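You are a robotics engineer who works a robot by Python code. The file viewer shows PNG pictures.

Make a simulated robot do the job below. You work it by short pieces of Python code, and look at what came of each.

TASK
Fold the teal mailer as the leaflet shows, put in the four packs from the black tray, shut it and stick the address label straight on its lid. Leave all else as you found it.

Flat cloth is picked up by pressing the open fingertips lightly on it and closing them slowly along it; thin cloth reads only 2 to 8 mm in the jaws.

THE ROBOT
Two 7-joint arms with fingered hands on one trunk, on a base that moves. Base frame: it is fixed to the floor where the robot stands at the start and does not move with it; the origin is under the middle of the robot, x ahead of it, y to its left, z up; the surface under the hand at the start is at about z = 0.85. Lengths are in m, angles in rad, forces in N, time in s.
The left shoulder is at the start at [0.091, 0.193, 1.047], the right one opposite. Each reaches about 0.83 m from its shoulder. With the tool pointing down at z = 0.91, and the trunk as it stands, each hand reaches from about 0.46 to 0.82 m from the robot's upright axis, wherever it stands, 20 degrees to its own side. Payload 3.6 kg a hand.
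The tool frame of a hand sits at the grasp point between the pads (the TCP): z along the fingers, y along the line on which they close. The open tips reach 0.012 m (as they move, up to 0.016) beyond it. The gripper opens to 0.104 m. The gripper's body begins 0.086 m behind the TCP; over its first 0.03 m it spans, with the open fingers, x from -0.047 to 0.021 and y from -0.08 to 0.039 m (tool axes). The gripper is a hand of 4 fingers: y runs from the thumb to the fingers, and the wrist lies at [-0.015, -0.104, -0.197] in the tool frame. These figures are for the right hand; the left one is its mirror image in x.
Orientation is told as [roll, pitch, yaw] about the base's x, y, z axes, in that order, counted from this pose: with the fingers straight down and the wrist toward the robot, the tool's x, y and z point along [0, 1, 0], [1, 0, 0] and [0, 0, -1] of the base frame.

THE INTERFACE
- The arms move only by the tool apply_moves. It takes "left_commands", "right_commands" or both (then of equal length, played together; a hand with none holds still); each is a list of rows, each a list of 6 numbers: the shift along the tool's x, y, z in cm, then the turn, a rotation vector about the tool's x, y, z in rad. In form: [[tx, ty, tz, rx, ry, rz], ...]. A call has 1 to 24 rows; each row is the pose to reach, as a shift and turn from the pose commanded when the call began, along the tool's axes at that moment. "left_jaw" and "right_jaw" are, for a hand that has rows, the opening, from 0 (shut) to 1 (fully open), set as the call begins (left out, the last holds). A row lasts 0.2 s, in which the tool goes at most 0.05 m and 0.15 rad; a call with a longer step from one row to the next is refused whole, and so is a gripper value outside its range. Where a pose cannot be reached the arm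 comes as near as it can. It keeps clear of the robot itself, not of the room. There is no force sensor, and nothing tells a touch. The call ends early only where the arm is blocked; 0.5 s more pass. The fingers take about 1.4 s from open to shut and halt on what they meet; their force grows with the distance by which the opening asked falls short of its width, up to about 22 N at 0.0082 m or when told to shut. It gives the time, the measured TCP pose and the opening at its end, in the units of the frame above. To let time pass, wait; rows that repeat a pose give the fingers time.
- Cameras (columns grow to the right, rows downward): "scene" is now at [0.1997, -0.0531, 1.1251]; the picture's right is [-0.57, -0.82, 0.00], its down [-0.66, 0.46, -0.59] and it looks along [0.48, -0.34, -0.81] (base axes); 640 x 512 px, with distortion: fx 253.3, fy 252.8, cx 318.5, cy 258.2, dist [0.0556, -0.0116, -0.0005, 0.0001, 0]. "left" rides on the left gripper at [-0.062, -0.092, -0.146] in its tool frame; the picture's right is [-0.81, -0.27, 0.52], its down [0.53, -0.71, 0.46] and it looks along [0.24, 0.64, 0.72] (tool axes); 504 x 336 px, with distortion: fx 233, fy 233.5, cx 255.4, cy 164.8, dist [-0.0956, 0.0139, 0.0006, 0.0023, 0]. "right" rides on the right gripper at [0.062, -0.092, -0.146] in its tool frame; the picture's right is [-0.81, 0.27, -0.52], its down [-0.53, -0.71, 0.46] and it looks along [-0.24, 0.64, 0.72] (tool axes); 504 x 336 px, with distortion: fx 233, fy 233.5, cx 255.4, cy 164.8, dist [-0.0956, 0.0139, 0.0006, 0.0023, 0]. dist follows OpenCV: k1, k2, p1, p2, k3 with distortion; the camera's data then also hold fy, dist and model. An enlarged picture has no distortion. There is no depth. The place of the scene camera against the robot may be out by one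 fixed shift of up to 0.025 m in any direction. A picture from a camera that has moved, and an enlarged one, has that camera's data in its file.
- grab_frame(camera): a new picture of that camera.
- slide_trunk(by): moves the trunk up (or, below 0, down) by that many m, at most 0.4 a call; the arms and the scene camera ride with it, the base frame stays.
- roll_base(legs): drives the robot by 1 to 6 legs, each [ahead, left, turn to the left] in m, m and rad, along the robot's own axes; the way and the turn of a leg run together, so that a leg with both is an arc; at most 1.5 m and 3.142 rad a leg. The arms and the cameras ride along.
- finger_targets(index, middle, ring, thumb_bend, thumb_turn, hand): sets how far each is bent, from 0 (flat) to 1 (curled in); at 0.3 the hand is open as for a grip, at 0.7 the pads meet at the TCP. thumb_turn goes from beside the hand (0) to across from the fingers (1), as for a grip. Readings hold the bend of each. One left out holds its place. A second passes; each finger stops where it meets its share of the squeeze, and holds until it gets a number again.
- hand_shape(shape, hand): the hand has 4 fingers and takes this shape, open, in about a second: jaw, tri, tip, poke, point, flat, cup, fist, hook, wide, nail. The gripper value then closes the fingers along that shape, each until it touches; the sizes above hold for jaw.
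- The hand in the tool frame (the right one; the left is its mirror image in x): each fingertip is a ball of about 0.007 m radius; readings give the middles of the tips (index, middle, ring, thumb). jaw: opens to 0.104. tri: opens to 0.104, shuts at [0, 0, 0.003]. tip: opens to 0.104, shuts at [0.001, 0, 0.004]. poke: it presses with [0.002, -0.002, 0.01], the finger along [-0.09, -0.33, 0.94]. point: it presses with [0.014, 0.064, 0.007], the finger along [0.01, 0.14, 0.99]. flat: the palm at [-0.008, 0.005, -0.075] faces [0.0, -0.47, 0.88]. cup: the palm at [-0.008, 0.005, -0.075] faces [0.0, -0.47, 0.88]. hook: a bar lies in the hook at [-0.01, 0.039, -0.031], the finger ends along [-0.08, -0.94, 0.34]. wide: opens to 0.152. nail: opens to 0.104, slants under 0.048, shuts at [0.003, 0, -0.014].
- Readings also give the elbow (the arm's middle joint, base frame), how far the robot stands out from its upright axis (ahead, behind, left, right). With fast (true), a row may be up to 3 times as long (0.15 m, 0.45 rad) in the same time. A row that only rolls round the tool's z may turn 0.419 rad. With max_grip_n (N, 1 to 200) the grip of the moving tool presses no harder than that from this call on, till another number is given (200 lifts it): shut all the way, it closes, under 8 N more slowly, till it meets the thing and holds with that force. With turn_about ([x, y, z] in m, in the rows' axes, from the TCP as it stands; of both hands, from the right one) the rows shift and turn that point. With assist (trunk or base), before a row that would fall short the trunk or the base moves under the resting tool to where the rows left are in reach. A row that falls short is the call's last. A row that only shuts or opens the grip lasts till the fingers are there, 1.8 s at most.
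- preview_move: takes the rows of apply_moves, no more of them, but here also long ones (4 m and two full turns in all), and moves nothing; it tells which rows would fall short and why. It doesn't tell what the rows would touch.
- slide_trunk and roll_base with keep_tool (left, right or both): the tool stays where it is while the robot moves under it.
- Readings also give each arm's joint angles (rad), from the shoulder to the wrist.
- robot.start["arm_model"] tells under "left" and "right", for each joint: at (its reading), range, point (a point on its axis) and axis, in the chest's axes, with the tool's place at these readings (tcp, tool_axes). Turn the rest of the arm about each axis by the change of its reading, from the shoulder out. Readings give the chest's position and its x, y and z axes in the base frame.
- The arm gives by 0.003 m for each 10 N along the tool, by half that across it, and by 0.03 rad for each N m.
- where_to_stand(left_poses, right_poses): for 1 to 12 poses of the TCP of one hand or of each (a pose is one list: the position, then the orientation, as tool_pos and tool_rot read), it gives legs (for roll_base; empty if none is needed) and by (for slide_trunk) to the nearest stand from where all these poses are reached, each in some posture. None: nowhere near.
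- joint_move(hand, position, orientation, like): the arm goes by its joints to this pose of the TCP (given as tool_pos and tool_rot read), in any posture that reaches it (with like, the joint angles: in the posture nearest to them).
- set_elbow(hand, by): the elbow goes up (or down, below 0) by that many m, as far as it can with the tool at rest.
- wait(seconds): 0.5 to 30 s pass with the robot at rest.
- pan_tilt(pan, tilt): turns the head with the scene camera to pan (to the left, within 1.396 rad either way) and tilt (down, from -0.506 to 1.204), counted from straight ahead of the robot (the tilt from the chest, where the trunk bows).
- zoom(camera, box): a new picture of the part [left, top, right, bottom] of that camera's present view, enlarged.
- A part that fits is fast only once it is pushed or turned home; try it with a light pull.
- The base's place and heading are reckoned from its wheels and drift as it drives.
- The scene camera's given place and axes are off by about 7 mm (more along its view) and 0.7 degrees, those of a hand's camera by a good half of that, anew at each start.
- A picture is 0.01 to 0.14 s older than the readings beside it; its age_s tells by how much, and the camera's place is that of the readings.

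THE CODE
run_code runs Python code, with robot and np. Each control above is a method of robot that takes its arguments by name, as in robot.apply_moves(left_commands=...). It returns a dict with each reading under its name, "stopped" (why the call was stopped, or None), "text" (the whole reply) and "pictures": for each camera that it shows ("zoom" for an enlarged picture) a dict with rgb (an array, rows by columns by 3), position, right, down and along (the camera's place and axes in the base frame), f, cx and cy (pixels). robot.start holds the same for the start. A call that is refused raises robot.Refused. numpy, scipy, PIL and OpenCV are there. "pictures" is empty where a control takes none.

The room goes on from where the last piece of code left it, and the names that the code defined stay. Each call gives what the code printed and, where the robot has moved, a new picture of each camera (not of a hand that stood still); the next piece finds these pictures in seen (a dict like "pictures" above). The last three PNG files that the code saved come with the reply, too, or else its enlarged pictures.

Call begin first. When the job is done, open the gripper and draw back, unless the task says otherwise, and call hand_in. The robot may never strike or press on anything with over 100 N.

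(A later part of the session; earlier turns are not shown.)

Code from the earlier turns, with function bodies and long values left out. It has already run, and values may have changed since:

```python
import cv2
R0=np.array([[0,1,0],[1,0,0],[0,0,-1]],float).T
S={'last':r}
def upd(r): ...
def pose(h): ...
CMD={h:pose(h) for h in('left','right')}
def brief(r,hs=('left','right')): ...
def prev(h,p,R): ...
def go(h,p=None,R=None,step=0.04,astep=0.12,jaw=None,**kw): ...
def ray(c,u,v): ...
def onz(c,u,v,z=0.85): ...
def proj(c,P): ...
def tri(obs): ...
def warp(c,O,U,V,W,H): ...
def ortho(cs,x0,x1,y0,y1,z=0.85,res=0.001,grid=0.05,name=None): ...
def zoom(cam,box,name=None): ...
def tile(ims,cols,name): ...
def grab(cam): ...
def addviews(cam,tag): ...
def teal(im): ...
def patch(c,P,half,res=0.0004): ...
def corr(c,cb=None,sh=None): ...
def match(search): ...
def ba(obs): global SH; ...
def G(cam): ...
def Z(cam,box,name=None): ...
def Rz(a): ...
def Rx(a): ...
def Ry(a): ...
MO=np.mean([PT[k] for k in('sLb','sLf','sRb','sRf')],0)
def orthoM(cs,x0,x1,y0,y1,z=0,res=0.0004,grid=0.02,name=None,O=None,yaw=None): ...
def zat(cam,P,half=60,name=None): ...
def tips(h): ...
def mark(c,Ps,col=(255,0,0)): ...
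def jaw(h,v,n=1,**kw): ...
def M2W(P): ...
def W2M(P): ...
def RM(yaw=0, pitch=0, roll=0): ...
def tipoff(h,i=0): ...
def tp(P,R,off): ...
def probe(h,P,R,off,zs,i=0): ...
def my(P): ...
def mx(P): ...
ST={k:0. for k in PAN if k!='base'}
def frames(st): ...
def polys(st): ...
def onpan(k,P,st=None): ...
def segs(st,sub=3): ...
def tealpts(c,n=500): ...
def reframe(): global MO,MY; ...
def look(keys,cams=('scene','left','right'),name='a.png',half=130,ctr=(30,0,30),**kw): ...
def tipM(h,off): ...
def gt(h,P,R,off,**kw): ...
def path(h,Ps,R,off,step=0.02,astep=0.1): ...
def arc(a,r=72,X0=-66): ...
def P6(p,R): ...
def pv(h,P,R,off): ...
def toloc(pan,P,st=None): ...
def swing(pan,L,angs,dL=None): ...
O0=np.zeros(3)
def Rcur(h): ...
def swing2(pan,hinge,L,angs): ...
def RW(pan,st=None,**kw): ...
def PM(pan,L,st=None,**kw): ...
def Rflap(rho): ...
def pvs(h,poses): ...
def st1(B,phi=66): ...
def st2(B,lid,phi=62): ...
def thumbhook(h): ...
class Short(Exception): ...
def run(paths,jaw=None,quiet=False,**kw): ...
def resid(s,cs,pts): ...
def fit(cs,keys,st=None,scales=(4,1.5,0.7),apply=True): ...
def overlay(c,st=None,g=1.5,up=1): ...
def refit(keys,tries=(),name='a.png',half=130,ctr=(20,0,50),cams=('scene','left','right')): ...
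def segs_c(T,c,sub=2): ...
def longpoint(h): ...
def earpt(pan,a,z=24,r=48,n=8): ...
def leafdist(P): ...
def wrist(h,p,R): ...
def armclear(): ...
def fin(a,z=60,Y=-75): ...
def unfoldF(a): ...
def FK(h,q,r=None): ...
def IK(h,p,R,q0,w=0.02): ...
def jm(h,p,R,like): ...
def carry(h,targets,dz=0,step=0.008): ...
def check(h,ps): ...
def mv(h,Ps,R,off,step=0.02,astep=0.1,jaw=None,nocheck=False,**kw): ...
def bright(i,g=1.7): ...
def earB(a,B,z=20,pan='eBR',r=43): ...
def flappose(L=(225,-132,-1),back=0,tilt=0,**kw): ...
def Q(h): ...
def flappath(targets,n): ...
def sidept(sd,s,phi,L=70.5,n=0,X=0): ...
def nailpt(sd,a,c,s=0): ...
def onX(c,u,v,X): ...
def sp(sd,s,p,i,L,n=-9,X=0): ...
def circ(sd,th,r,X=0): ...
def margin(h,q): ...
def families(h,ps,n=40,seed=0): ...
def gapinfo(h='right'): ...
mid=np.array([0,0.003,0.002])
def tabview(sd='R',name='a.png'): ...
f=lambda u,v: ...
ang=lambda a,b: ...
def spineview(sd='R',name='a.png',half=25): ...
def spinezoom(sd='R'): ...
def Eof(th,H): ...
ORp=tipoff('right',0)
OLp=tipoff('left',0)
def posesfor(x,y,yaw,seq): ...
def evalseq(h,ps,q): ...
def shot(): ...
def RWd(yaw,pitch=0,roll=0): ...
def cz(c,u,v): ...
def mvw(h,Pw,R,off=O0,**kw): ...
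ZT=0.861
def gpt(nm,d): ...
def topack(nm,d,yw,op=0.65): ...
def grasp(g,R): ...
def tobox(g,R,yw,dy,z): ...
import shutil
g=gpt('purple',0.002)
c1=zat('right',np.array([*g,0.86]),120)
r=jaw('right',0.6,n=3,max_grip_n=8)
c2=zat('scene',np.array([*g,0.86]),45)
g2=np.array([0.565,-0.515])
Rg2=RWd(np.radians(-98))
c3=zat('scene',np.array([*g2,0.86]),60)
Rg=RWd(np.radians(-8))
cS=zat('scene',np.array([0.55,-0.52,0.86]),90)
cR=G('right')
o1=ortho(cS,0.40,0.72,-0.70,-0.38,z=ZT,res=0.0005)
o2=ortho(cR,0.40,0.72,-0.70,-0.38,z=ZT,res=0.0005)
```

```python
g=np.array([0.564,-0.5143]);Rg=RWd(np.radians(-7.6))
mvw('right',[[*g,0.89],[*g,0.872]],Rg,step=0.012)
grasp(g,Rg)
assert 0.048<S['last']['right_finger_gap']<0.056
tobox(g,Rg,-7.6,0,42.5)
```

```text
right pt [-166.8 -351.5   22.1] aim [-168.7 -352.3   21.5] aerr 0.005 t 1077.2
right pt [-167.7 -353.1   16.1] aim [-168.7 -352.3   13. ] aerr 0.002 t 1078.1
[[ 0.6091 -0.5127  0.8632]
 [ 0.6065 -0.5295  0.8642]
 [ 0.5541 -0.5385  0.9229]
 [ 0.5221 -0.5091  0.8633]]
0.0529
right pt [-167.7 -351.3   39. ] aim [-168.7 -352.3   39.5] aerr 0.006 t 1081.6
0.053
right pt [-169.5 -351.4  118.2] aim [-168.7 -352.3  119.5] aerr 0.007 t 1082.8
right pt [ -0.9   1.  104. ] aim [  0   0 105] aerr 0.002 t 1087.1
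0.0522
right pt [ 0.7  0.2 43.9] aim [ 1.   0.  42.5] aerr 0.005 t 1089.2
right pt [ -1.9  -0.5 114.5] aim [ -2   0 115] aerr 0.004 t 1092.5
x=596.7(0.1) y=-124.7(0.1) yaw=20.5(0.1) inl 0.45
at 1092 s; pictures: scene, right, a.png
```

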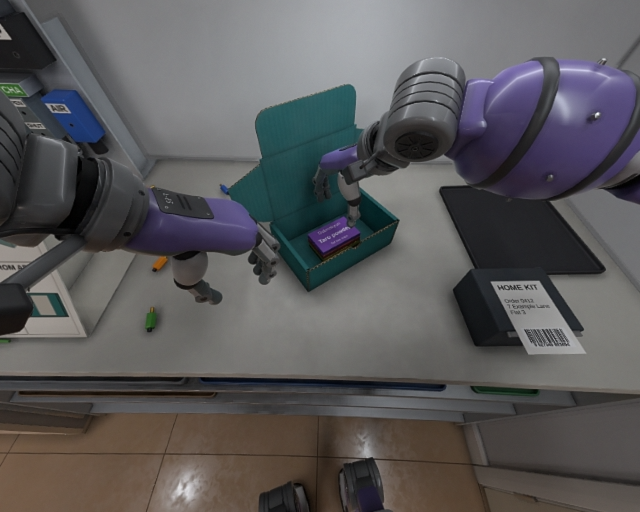

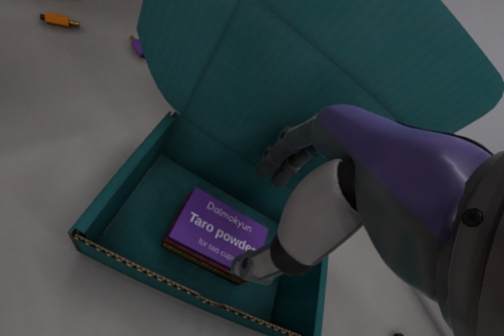

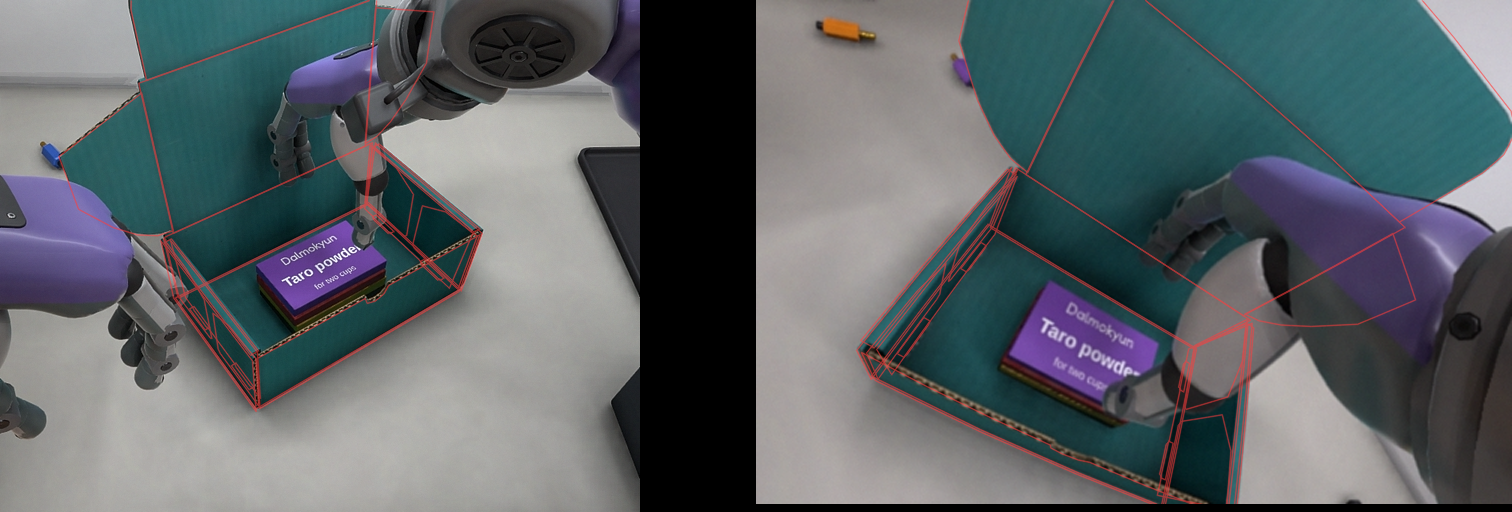

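```python
HB=np.array([70.0,0,71.4])
def lidv(phi):
    t=np.radians(phi);return np.array([-np.sin(t),0,np.cos(t)]),np.array([-np.cos(t),0,-np.sin(t)])   # along lid, inner normal
def tuckpt(phi,tau,L,n=0,Y=0,hb=None):
    a,_=lidv(phi);b,bn=lidv(phi+tau);return (HB if hb is None else hb)+128.5*a+L*b+n*bn+np.array([0,Y,0])
def flappt(sd,phi,a,u,d,n=-8.5,hb=None):
    sg=-1 if sd=='R' else 1;e,m=lidv(phi);t=np.radians(a);Yv=np.array([0,sg,0.])
    dv=Yv*np.cos(t)+m*np.sin(t);nv=-Yv*np.sin(t)+m*np.cos(t)
    return (HB if hb is None else hb)+u*e+96.5*Yv+d*dv+n*nv
def posesfor2(x,y,yaw,seq):
    Rb=Rz(np.radians(yaw));o=np.array([x/1000,y/1000,MO[2]]);out=[]
    for P,yw,pt,rl,off in seq:
        R=Rb@Rz(yw)@Ry(pt)@Rx(rl)@R0;out.append((o+Rb@np.array(P)/1000-R@off,R))
    return out
PRN=np.array([[0.335,-0.298,0.925],[0.436,-0.319,0.925],[0.41,-0.43,0.925],[0.30,-0.41,0.925],[0.37,-0.36,0.925]])
def evalseq2(h,ps,q):
    m=9;em=0;dl=9;dp=9;ds=[];zl=9
    for p,R in ps:
        q,e=IK(h,p,R,q);m=min(m,margin(h,q));em=max(em,e)
        w=wrist(h,p,R);el=FK(h,q)[2][3];L=w+np.linspace(0,1,11)[:,None]*(el-w)
        dl=min(dl,leafdist(L).min());dp=min(dp,np.linalg.norm(L[:,None]-PRN[None],axis=2).min());zl=min(zl,L[:,2].min())
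        ds.append(np.linalg.norm(w-np.array([.147,.19 if h=='left' else -.19,1.21])))
    return 'm %.2f e %.3f %s %.3f wd %.2f-%.2f z %.2f'%(m,em,'leaf' if h=='left' else 'prn',dl if h=='left' else dp,min(ds),max(ds),zl)
sT=[([0,-20,200],0,0,0,O0),(tuckpt(-3.5,0,90,Y=-20),0,-0.5,0,O0),(tuckpt(-3.5,0,52,Y=-20),0,-0.5,0,O0),(tuckpt(8,30,52,Y=-20),0,-0.7,0,O0),(tuckpt(8,70,52,Y=-20),0,-1.1,0,O0),(tuckpt(8,104,52,Y=-20),0,-1.4,0,O0)]
def sF(sd):
    s=1 if sd=='R' else -1;off=ORp if sd=='R' else OLp
    return [([0,-s*150,200],0,0,s*0.5,off)]+[(flappt(sd,0,a,75,50),s*yw,0,s*1.0,off) for a,yw in [(-10,0.1),(30,0),(60,-0.1),(92,-0.3)]]+[(flappt(sd,f,92,85,48),-s*0.3,0,s*1.0,off) for f in [20,45]]
sHL=[([-25,105,120],-1.57,-0.25,0,O0),([-25,105,30],-1.57,-0.25,0,O0)]
sC=lambda s:[([-8,-s*8,120],s*1.05,0,0,O0),([-8,-s*8,45],s*1.05,0,0,O0)]
sK=[([-40,-10,200],0,-0.3,0,O0),([-35,-10,125],0,-0.7,0,O0),([-50,-10,90],0,-0.5,0,O0)]
sBk=[([100,60,150],-1.2,-0.2,0,O0),([95,40,50],-1.2,-0.2,0,O0)]
for c in [(597,-125,20.5),(570,-90,8),(570,-70,0),(600,-90,8),(540,-90,8)]:
    print(c)
    for nm,h,s in [('tuck','right',sT),('flapR','right',sF('R')),('flapL','left',sF('L')),('HL','left',sHL),('CR','right',sC(1)),('CL','left',sC(-1)),('K','right',sK),('Bk','left',sBk)]:
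        print('   ',nm,evalseq2(h,posesfor2(*c,s),Q(h)))
```

```text
(597, -125, 20.5)
    tuck m 0.16 e 0.002 prn 0.067 wd 0.29-0.37 z 0.96
    flapR m 0.29 e 0.002 prn 0.114 wd 0.42-0.60 z 1.03
    flapL m 0.01 e 0.044 leaf 0.184 wd 0.23-0.30 z 1.00
    HL m 0.47 e 0.000 leaf 0.174 wd 0.37-0.40 z 1.05
    CR m 0.71 e 0.001 prn 0.158 wd 0.45-0.46 z 1.08
    CL m 0.62 e 0.001 leaf 0.200 wd 0.44-0.45 z 1.09
    K m 0.11 e 0.002 prn 0.146 wd 0.28-0.28 z 1.06
    Bk m 0.83 e 0.000 leaf 0.161 wd 0.45-0.48 z 1.07
(570, -90, 8)
    tuck m 0.01 e 0.006 prn 0.080 wd 0.25-0.34 z 0.96
    flapR m 0.01 e 0.017 prn 0.105 wd 0.32-0.50 z 1.03
    flapL m 0.01 e 0.097 leaf 0.161 wd 0.22-0.34 z 1.01
    HL m 0.54 e 0.001 leaf 0.145 wd 0.39-0.41 z 1.05
    CR m 0.58 e 0.001 prn 0.169 wd 0.39-0.41 z 1.09
    CL m 0.65 e 0.000 leaf 0.194 wd 0.41-0.42 z 1.09
    K m 0.01 e 0.062 prn 0.141 wd 0.24-0.25 z 1.06
    Bk m 0.85 e 0.001 leaf 0.145 wd 0.47-0.49 z 1.07
(570, -70, 0)
    tuck m 0.03 e 0.001 prn 0.104 wd 0.25-0.34 z 0.96
    flapR m 0.01 e 0.020 prn 0.105 wd 0.27-0.44 z 1.03
    flapL m 0.01 e 0.007 leaf 0.110 wd 0.25-0.39 z 1.00
    HL m 0.69 e 0.001 leaf 0.113 wd 0.42-0.44 z 1.05
    CR m 0.51 e 0.001 prn 0.172 wd 0.38-0.39 z 1.09
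    CL m 0.65 e 0.000 leaf 0.190 wd 0.41-0.42 z 1.09
    K m 0.01 e 0.012 prn 0.146 wd 0.24-0.26 z 1.06
    Bk m 0.88 e 0.001 leaf 0.131 wd 0.49-0.51 z 1.07
(600, -90, 8)
    tuck m 0.12 e 0.001 prn 0.082 wd 0.28-0.36 z 0.96
    flapR m 0.35 e 0.005 prn 0.109 wd 0.34-0.52 z 1.03
    flapL m 0.03 e 0.001 leaf 0.136 wd 0.25-0.37 z 1.01
    HL m 0.67 e 0.001 leaf 0.128 wd 0.42-0.44 z 1.05
    CR m 0.71 e 0.001 prn 0.165 wd 0.42-0.44 z 1.09
    CL m 0.75 e 0.000 leaf 0.191 wd 0.43-0.45 z 1.09
    K m 0.06 e 0.001 prn 0.142 wd 0.27-0.27 z 1.06
    Bk m 0.84 e 0.001 leaf 0.137 wd 0.50-0.51 z 1.07
(540, -90, 8)
    tuck m 0.01 e 0.174 prn 0.081 wd 0.22-0.32 z 0.96
    flapR m 0.01 e 0.005 prn 0.110 wd 0.30-0.47 z 1.03
    flapL m 0.01 e 0.204 leaf 0.186 wd 0.19-0.32 z 0.99
    HL m 0.42 e 0.001 leaf 0.163 wd 0.36-0.39 z 1.05
    CR m 0.45 e 0.001 prn 0.172 wd 0.36-0.38 z 1.09
    CL m 0.53 e 0.000 leaf 0.196 wd 0.38-0.40 z 1.09
    K m 0.01 e 0.183 prn 0.130 wd 0.21-0.22 z 1.05
    Bk m 0.78 e 0.000 leaf 0.155 wd 0.44-0.46 z 1.07
at 1092 s; pictures: none, as the robot has not moved
```

```python
sT=[([0,-10,200],0,0,0,O0),(tuckpt(-3.5,0,90,Y=-10),0,-0.45,0,O0),(tuckpt(-3.5,0,52,Y=-10),0,-0.45,0,O0),(tuckpt(8,30,52,Y=-10),0,-0.65,0,O0),(tuckpt(4,70,52,Y=-10),0,-1.0,0,O0),(tuckpt(0,104,52,Y=-10),0,-1.25,0,O0)]
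for c in [(630,-65,3),(645,-70,5),(640,-55,0),(660,-70,5)]:
    print(c)
    for nm,h,s in [('tuck','right',sT),('flapR','right',sF('R')),('flapL','left',sF('L')),('HL','left',sHL),('CR','right',sC(1)),('CL','left',sC(-1)),('K','right',sK),('Bk','left',sBk)]:
        print('   ',nm,evalseq2(h,posesfor2(*c,s),Q(h)))
cg=G('scene');print('back wall',onz(cg,160,160,0.849),onz(cg,420,163,0.849))
```

```text
(630, -65, 3)
    tuck m 0.24 e 0.001 prn 0.132 wd 0.31-0.40 z 1.00
    flapR m 0.31 e 0.002 prn 0.110 wd 0.33-0.51 z 1.03
    flapL m 0.16 e 0.002 leaf 0.074 wd 0.29-0.43 z 0.98
    HL m 0.83 e 0.001 leaf 0.088 wd 0.47-0.49 z 1.05
    CR m 0.81 e 0.001 prn 0.163 wd 0.44-0.46 z 1.09
    CL m 0.75 e 0.000 leaf 0.178 wd 0.46-0.47 z 1.09
    K m 0.18 e 0.001 prn 0.146 wd 0.30-0.30 z 1.06
    Bk m 0.76 e 0.001 leaf 0.122 wd 0.54-0.55 z 1.07
(645, -70, 5)
    tuck m 0.29 e 0.001 prn 0.126 wd 0.33-0.42 z 1.00
    flapR m 0.41 e 0.002 prn 0.105 wd 0.36-0.53 z 1.03
    flapL m 0.19 e 0.002 leaf 0.074 wd 0.30-0.43 z 0.98
    HL m 0.85 e 0.001 leaf 0.090 wd 0.47-0.49 z 1.05
    CR m 0.84 e 0.001 prn 0.160 wd 0.46-0.48 z 1.08
    CL m 0.75 e 0.000 leaf 0.179 wd 0.47-0.48 z 1.09
    K m 0.22 e 0.001 prn 0.145 wd 0.31-0.31 z 1.06
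    Bk m 0.72 e 0.001 leaf 0.125 wd 0.55-0.56 z 1.07
(640, -55, 0)
    tuck m 0.30 e 0.000 prn 0.140 wd 0.33-0.42 z 1.00
    flapR m 0.28 e 0.002 prn 0.108 wd 0.32-0.50 z 1.03
    flapL m 0.22 e 0.002 leaf 0.046 wd 0.31-0.46 z 0.99
    HL m 0.78 e 0.001 leaf 0.073 wd 0.49-0.51 z 1.05
    CR m 0.83 e 0.001 prn 0.165 wd 0.45-0.46 z 1.09
    CL m 0.77 e 0.000 leaf 0.170 wd 0.47-0.48 z 1.09
    K m 0.24 e 0.001 prn 0.150 wd 0.31-0.32 z 1.06
    Bk m 0.69 e 0.002 leaf 0.118 wd 0.56-0.57 z 1.07
(660, -70, 5)
    tuck m 0.34 e 0.001 prn 0.125 wd 0.34-0.43 z 1.00
    flapR m 0.46 e 0.002 prn 0.105 wd 0.37-0.55 z 1.03
    flapL m 0.25 e 0.002 leaf 0.062 wd 0.31-0.45 z 0.98
    HL m 0.83 e 0.001 leaf 0.084 wd 0.49-0.51 z 1.05
    CR m 0.83 e 0.001 prn 0.160 wd 0.48-0.49 z 1.08
    CL m 0.73 e 0.000 leaf 0.176 wd 0.49-0.50 z 1.09
    K m 0.27 e 0.001 prn 0.145 wd 0.32-0.33 z 1.06
    Bk m 0.65 e 0.002 leaf 0.126 wd 0.56-0.58 z 1.07
back wall [1.0142 0.2729 0.849 ] [ 0.8335 -0.4482  0.849 ]
at 1092 s; pictures: none, as the robot has not moved
```

```python
def sF(sd):
    s=1 if sd=='R' else -1;off=ORp if sd=='R' else OLp
    return [([0,-s*150,200],0,0,s*0.5,off)]+[(flappt(sd,0,a,75,50),s*yw,0,s*1.0,off) for a,yw in [(-10,-0.1),(30,-0.15),(60,-0.2),(92,-0.25)]]+[(flappt(sd,f,92,85,48),-s*0.25,0,s*1.0,off) for f in [20,45]]
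for c in [(630,-100,8),(640,-100,5),(640,-110,8),(630,-110,4),(650,-105,10)]:
    print(c)
    for nm,h,s in [('tuck','right',sT),('flapR','right',sF('R')),('flapL','left',sF('L')),('HL','left',sHL),('K','right',sK),('Bk','left',sBk)]:
        print('   ',nm,evalseq2(h,posesfor2(*c,s),Q(h)))
```

```text
(630, -100, 8)
    tuck m 0.21 e 0.001 prn 0.111 wd 0.31-0.40 z 1.00
    flapR m 0.51 e 0.002 prn 0.115 wd 0.38-0.50 z 1.03
    flapL m 0.14 e 0.001 leaf 0.162 wd 0.28-0.37 z 1.02
    HL m 0.82 e 0.001 leaf 0.119 wd 0.45-0.47 z 1.05
    K m 0.15 e 0.001 prn 0.144 wd 0.29-0.29 z 1.06
    Bk m 0.73 e 0.001 leaf 0.141 wd 0.53-0.54 z 1.07
(640, -100, 5)
    tuck m 0.25 e 0.001 prn 0.117 wd 0.32-0.41 z 1.00
    flapR m 0.48 e 0.002 prn 0.111 wd 0.37-0.50 z 1.03
    flapL m 0.21 e 0.001 leaf 0.141 wd 0.30-0.39 z 1.03
    HL m 0.89 e 0.001 leaf 0.109 wd 0.47-0.49 z 1.05
    K m 0.18 e 0.001 prn 0.146 wd 0.30-0.30 z 1.06
    Bk m 0.66 e 0.001 leaf 0.142 wd 0.55-0.56 z 1.07
(640, -110, 8)
    tuck m 0.25 e 0.001 prn 0.111 wd 0.32-0.41 z 1.00
    flapR m 0.56 e 0.001 prn 0.120 wd 0.39-0.52 z 1.03
    flapL m 0.19 e 0.001 leaf 0.160 wd 0.29-0.38 z 1.02
    HL m 0.87 e 0.001 leaf 0.120 wd 0.46-0.48 z 1.05
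    K m 0.18 e 0.001 prn 0.146 wd 0.30-0.30 z 1.06
    Bk m 0.67 e 0.001 leaf 0.148 wd 0.54-0.56 z 1.07
(630, -110, 4)
    tuck m 0.21 e 0.001 prn 0.116 wd 0.30-0.40 z 1.00
    flapR m 0.44 e 0.003 prn 0.115 wd 0.37-0.49 z 1.03
    flapL m 0.20 e 0.001 leaf 0.148 wd 0.30-0.39 z 1.02
    HL m 0.90 e 0.001 leaf 0.116 wd 0.46-0.49 z 1.05
    K m 0.14 e 0.001 prn 0.145 wd 0.29-0.29 z 1.06
    Bk m 0.66 e 0.001 leaf 0.149 wd 0.54-0.56 z 1.07
(650, -105, 10)
    tuck m 0.29 e 0.001 prn 0.109 wd 0.33-0.42 z 1.00
    flapR m 0.64 e 0.001 prn 0.123 wd 0.41-0.53 z 1.03
    flapL m 0.20 e 0.001 leaf 0.160 wd 0.30-0.38 z 1.02
    HL m 0.88 e 0.001 leaf 0.118 wd 0.46-0.48 z 1.05
    K m 0.22 e 0.001 prn 0.146 wd 0.31-0.31 z 1.06
    Bk m 0.68 e 0.001 leaf 0.145 wd 0.54-0.56 z 1.07
at 1092 s; pictures: none, as the robot has not moved
```

```python
mv('right',[[-25,-30,150],[-60,-60,170]],RM(0,-0.1),O0,step=0.025)
upd(robot.hand_shape(shape='jaw',hand='right'))
reframe();Rl=RM(-1.57,-0.06)
mv('left',[[-24,125,140],[-24,105,105],[-24,105,36]],Rl,mid,step=0.02,jaw=0.36);armclear()
r=jaw('left',0.16,n=2);gapinfo('left')
r=jaw('left',0.0,n=3,max_grip_n=15);gapinfo('left')
refit(['x','y','yaw'],[{'yaw':[-4,-2,0,2,4],'x':[-6,-3,0,3,6]}],half=150)
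```

```text
right pt [-58.4 -59.7 168.4] aim [-60 -60 170] aerr 0.006 t 1094.0
left pt [-26.1 105.4  36.5] aim [-24 105  36] aerr 0.008 t 1098.0
left forearm axis to leaflet 0.186 wrist [0.508 0.082 1.079] elbow [0.4199 0.3426 1.1609] | right elbow [0.2678, -0.4797, 1.1704]
tips Y [ 91.3  92.1  91.7 127.1] Z [34.7 35.6 39.8 34. ] d [35.8 35.  35.4] [0.62, 0.63, 0.63, 0.63, 1.0] 0.0155
tips Y [101.4  99.8 100.9 119.6] Z [34.8 36.7 38.5 36.4] d [18.2 19.7 18.7] [0.7, 0.69, 0.69, 0.67, 1.0] 0.0063
x=596.0(0.1) y=-120.8(0.1) yaw=20.8(0.1) inl 0.52
at 1102 s; pictures: scene, right, left, a.png
```

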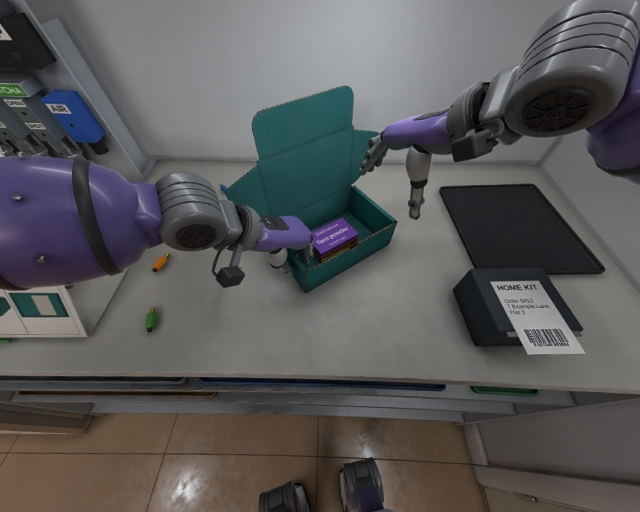

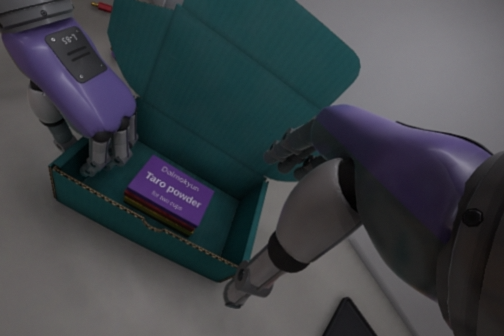

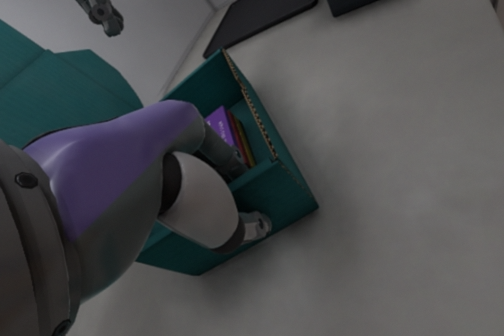

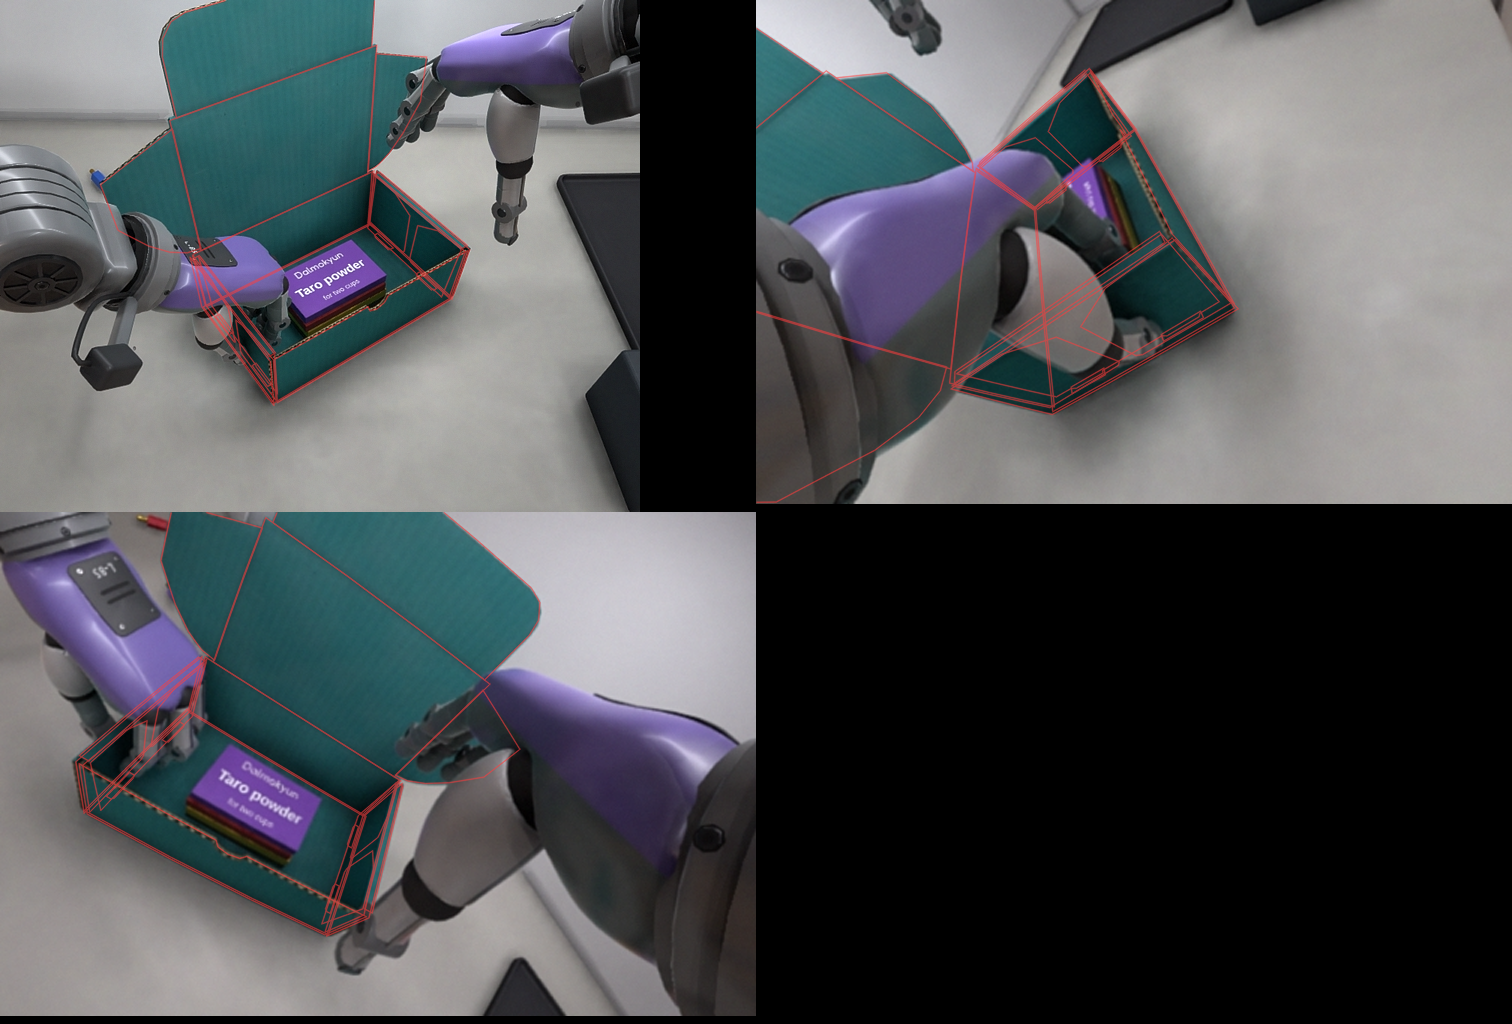

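```python
carry('left',[[640,-105,6]]);armclear()
refit(['x','y','yaw','B','lid','tuck','dL','dR','F'],[{'yaw':[-4,-2,0,2,4,6],'x':[-6,-3,0,3,6]}],half=150,ctr=(20,0,110));reframe()
print(tipM('left',mid));gapinfo('left')
```

```text
every row is in reach
left at [ 49.8 110.   39.1]
left forearm axis to leaflet 0.134 wrist [0.61  0.114 1.079] elbow [0.4265 0.3322 1.1461] | right elbow [0.2705, -0.4792, 1.1715]
x=644.7(0.1) y=-104.7(0.1) yaw=8.9(0.1) B=85.9(0.5) lid=0.5(0.7) tuck=0.6(1.1) dL=-1.2(0.9) dR=1.6(0.6) F=92.4(0.2) inl 0.61
[-23.5638 102.7704  36.    ]
tips Y [ 98.3  95.2  96.5 116.2] Z [35.5 36.5 39.1 37. ] d [17.8 20.9 19.6] [0.69, 0.69, 0.7, 0.67, 1.0] 0.0057
at 1106 s; pictures: scene, left, a.png
```

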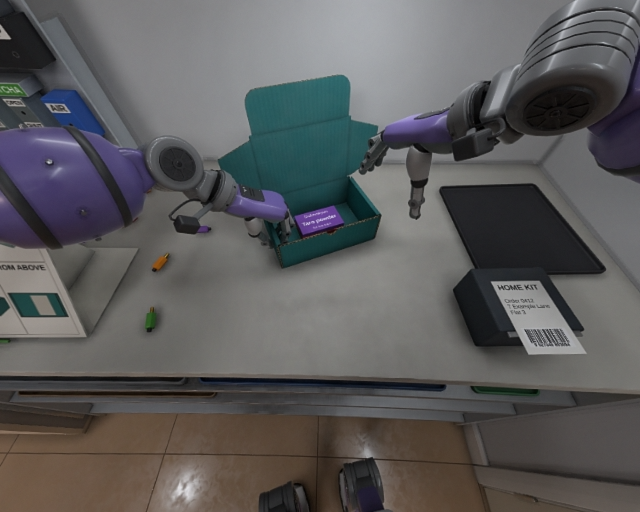

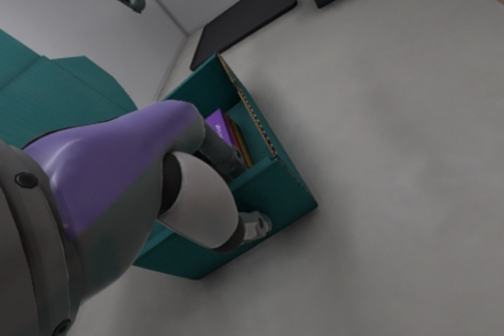

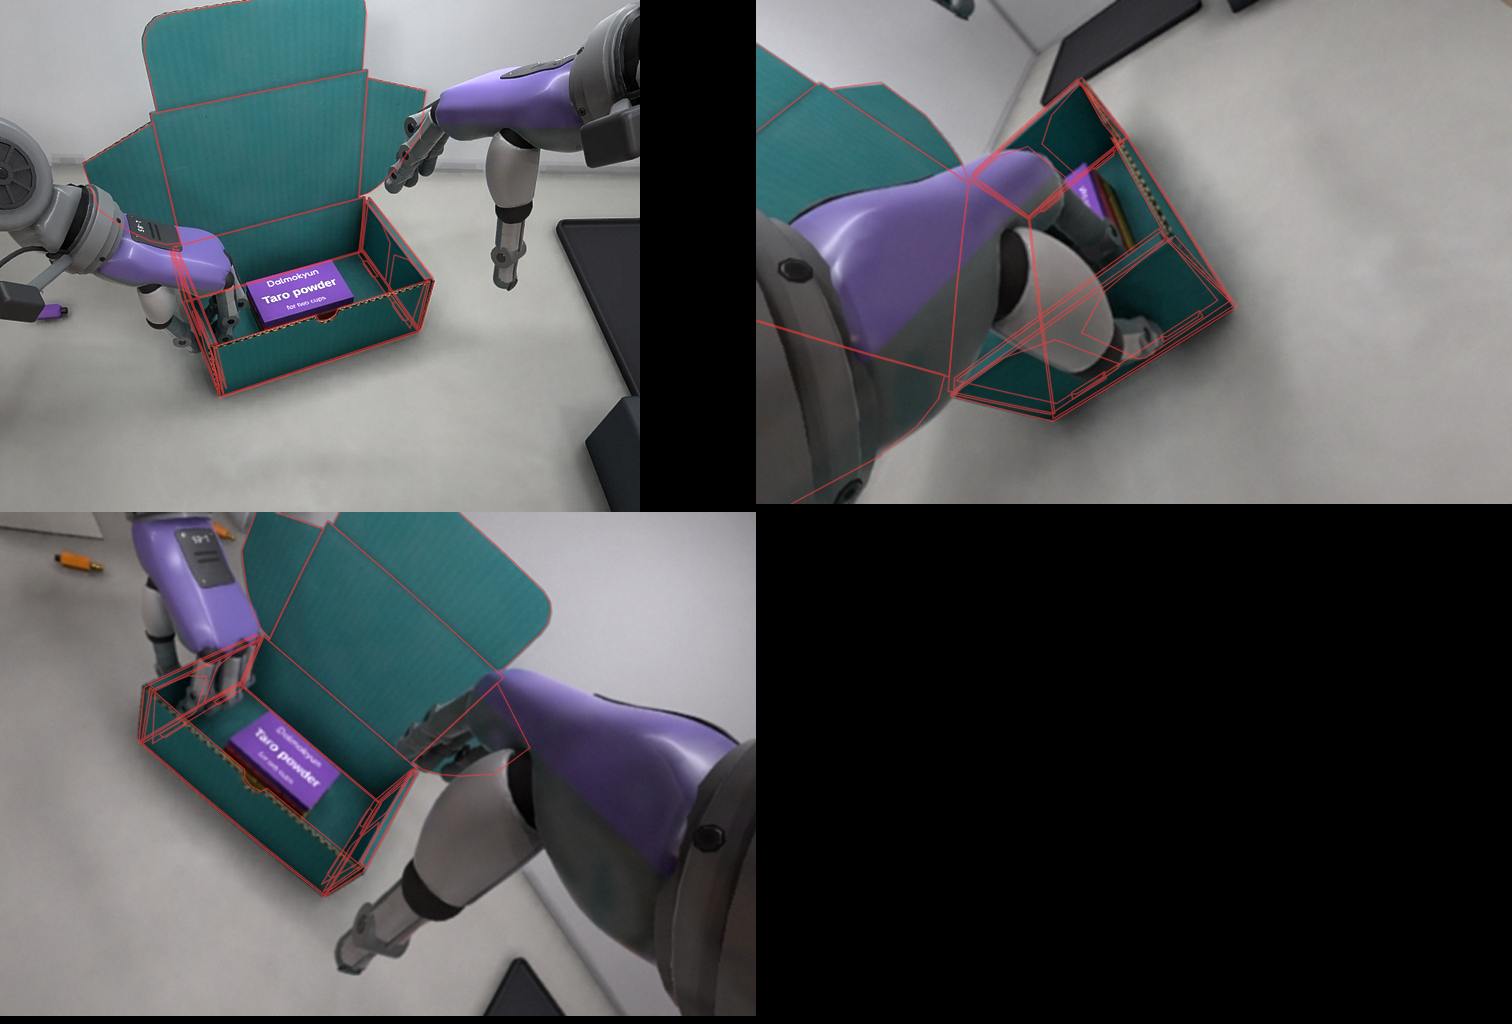

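```python
def sethb():
    global HB
    t=np.radians(ST['B']);HB=np.array([66+72.5*np.cos(t),0,-1+72.5*np.sin(t)]);return ST['B']+ST['lid']-90
phi0=sethb();print(HB,phi0,tuckpt(phi0,0,66.5),PM('tuck',[333.5,0,-1]))
pl=tipM('left',O0);mv('left',[[pl[0],pl[1],pl[2]-2]],CMD['left'][1],O0)
OPn=np.array([0,0,0.003]);YT=-12
plan=[(phi0,0,-0.3),(4,2,-0.42),(9,8,-0.55),(9,20,-0.68),(8,35,-0.82),(6,50,-0.95),(4,65,-1.08),(2,80,-1.2),(0,92,-1.29),(0,102,-1.35)]
s=[(tuckpt(f,t,52,Y=YT),0,p,0,OPn) for f,t,p in plan]
print(evalseq2('right',posesfor2(ST['x'],ST['y'],ST['yaw'],s),Q('right')))
upd(robot.hand_shape(shape='tri',hand='right'));jaw('right',0.4,n=2)
Rt=RM(0,-0.3)
mv('right',[[-40,-40,270],[20,YT,290],tuckpt(phi0,0,85,Y=YT)],[RM(0,-0.25),Rt,Rt],OPn,step=0.025)
brief(S['last'],['right'])
refit(['B','lid','tuck'],half=130,ctr=(60,0,200))
```

```text
[71.1714  0.     71.3153] -3.5466536014496484 [ 83.2344   0.     265.9419] [ 82.4872  -0.     266.8688]
left pt [-23.8 105.5  38.6] aim [-23.4 105.9  35.8] aerr 0.008 t 1108.8
m 0.24 e 0.000 prn 0.096 wd 0.31-0.43 z 0.98
right pt [ 84.6 -11.8 284.8] aim [ 84.4 -12.  284.4] aerr 0.007 t 1115.1
right pos [ 0.7293 -0.1034  1.1382] rot [-0.001 -0.294  0.16 ] gap 0.0425 elbow [0.417, -0.3609, 1.1936] q [1.939, 0.658, -1.164, 1.709, 0.859, -1.3, 0.845]
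B=83.1(0.2) lid=3.9(0.4) tuck=-1.6(0.5) inl 0.47
at 1115 s; pictures: scene, right, a.png
```

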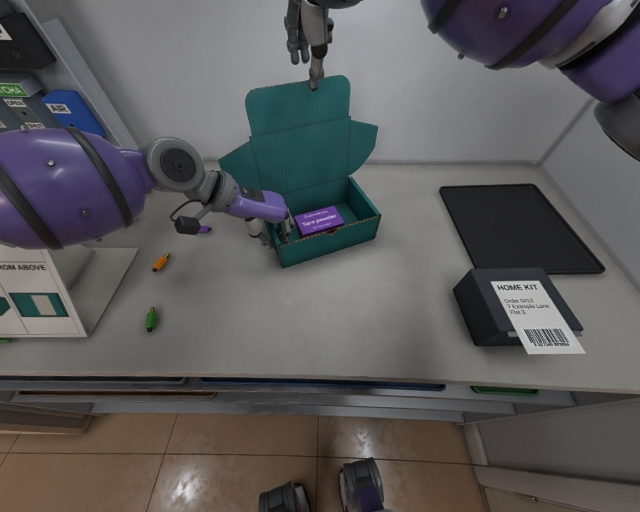

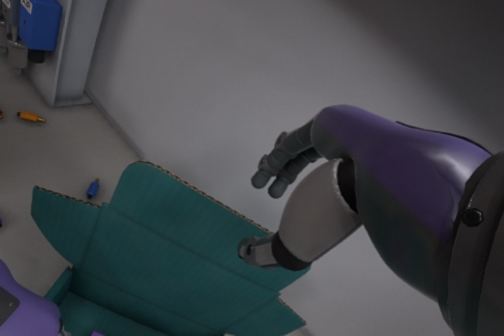

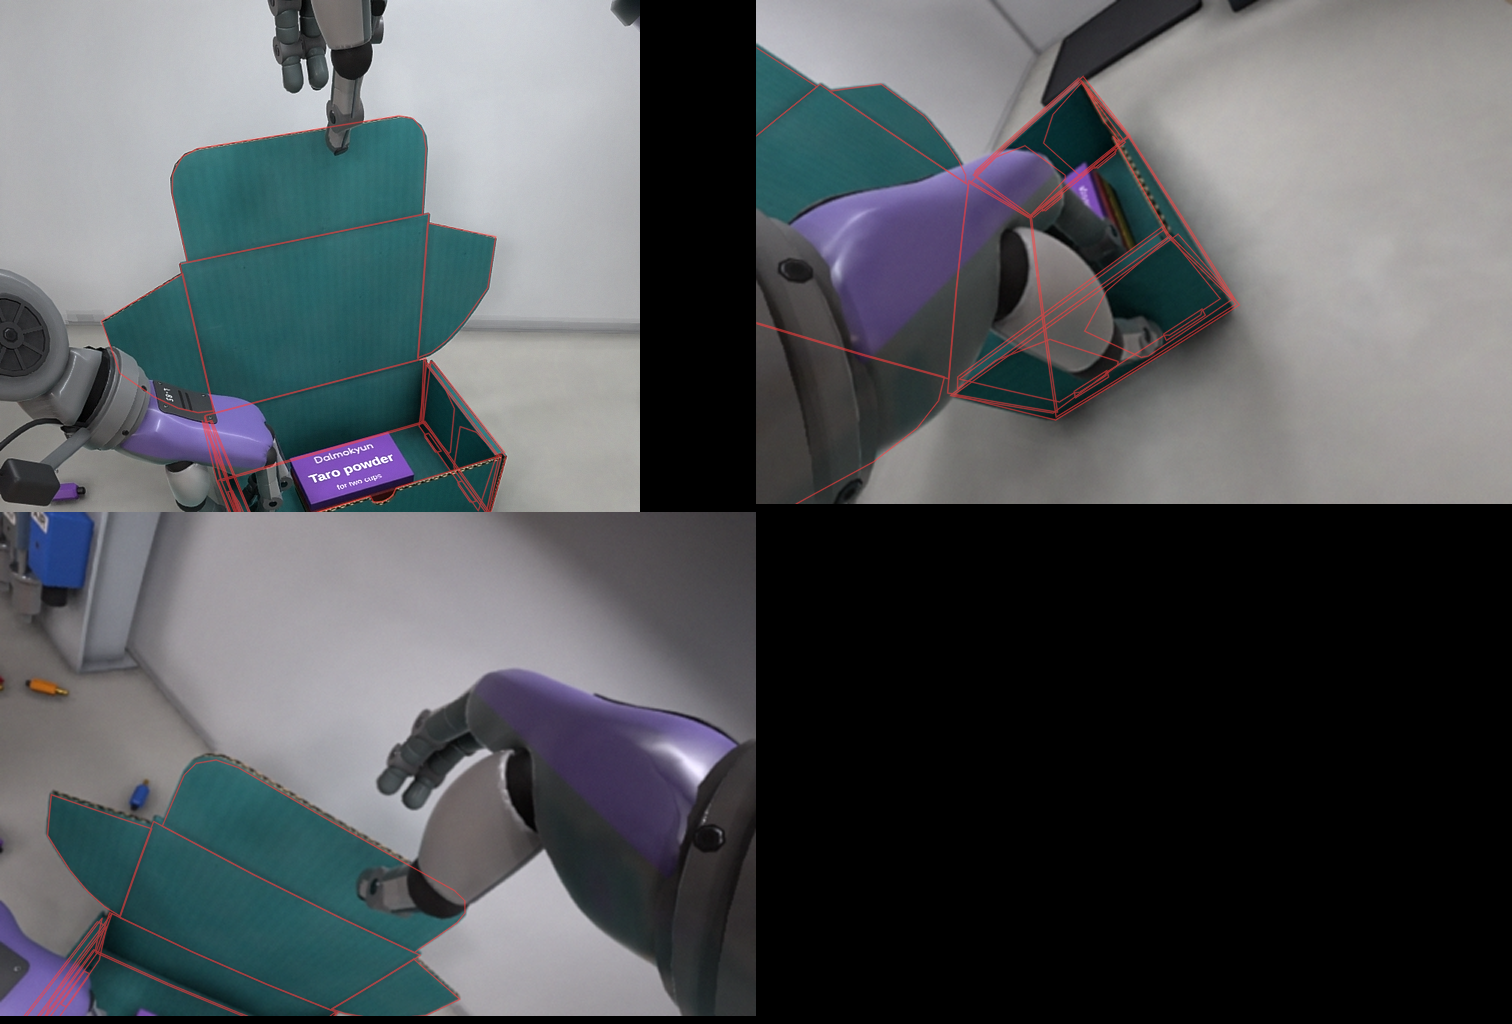

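```python
ST.update(B=85.5,lid=0.7,tuck=0);phi0=sethb()
mv('right',[tuckpt(phi0,0,52,Y=YT)+[1.5,0,0]],Rt,OPn,step=0.01)
jaw('right',0.1,n=2);r=jaw('right',0.0,n=4,max_grip_n=8);print(r['right_finger_gap'],r['right_fingertips'])
def tuckrun(pl,**kw):
    return mv('right',[tuckpt(f,t,52,Y=YT) for f,t,p in pl],[RM(0,p) for f,t,p in pl],OPn,step=0.006,astep=0.04,**kw)
tuckrun(plan[1:5]);print(S['last']['right_finger_gap'],S['last']['right_fingertips'])
ST.update(lid=12,tuck=35)
refit(['x','y','yaw','B','lid','tuck'],[{'lid':[-12,-6,0,6],'tuck':[-20,-10,0,10]}],half=150,ctr=(40,0,160))
```

```text
right pt [ 84.6 -11.9 249.9] aim [ 85.2 -12.  251.4] aerr 0.005 t 1116.4
0.001 [[0.0083, 0.0069, 0.0039], [-0.0093, 0.0066, 0.0045], [-0.0253, -0.0079, -0.0622], [0.0003, -0.0074, 0.0025]]
right pt [ 16.6 -10.7 242.5] aim [ 18.3 -12.  236.6] aerr 0.004 t 1123.6
0.0019 [[0.0091, 0.0084, 0.004], [-0.0093, 0.0066, 0.0045], [-0.0248, -0.0041, -0.0661], [-0.0005, -0.006, 0.0018]]
x=647.9(0.2) y=-102.3(0.1) yaw=9.8(0.1) B=90.9(0.4) lid=12.2(0.6) tuck=11.2(0.5) inl 0.43
at 1124 s; pictures: scene, right, a.png
```

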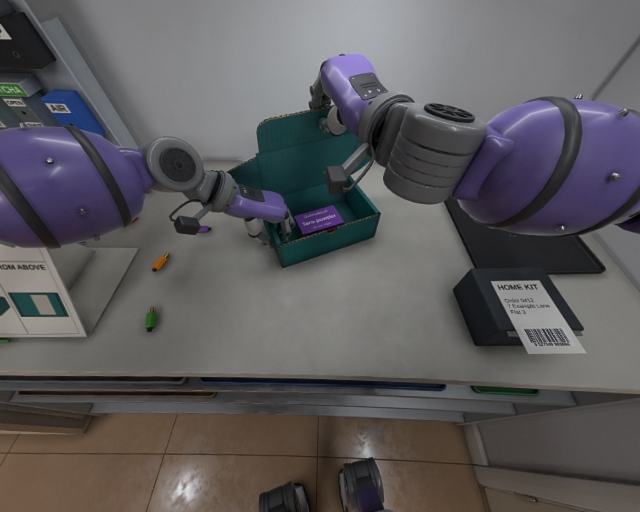

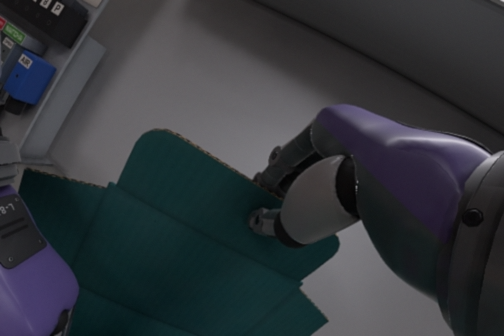

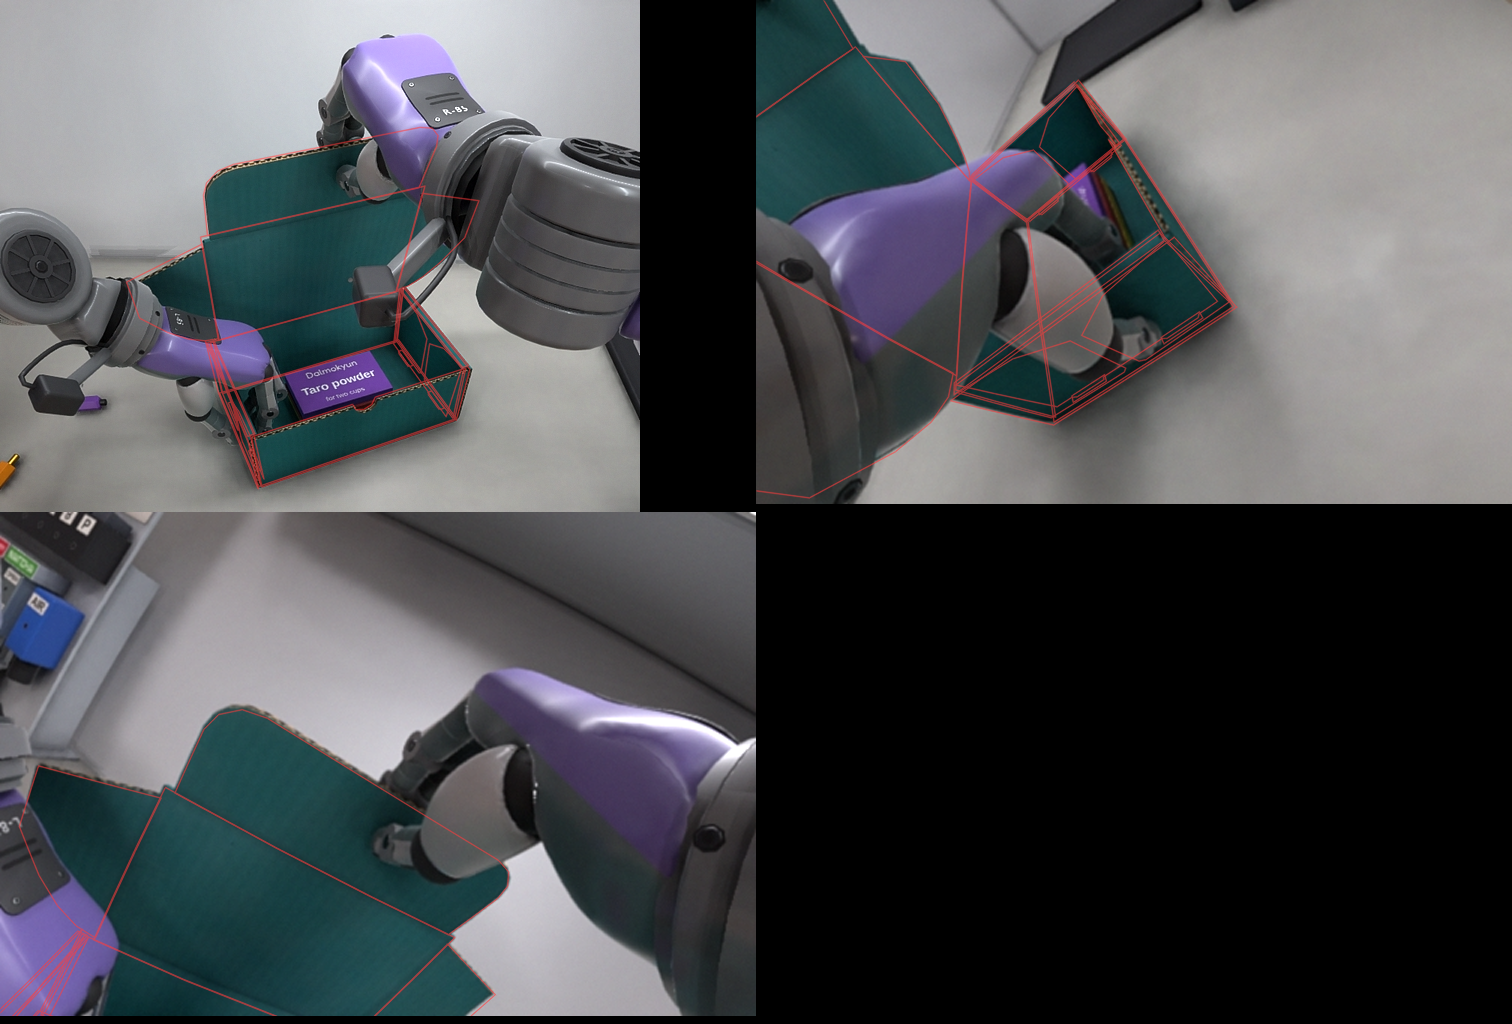

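```python
reframe();ST.update(B=90);sethb()
tuckrun([(8,43,-0.88)]);print(S['last']['right_finger_gap'])
ST.update(lid=10,tuck=30)
refit(['x','y','yaw','B','lid','tuck'],[{'lid':[-12,-6,0,6],'tuck':[-20,-10,0,10,20]}],half=150,ctr=(40,0,160))
```

```text
right pt [  6.  -11.6 237.4] aim [  7.7 -12.  231.5] aerr 0.007 t 1124.6
0.0017
x=650.1(0.2) y=-101.6(0.1) yaw=11.9(0.1) B=93.5(0.5) lid=12.4(0.7) tuck=14.6(0.5) inl 0.46
at 1125 s; pictures: scene, right, a.png
```

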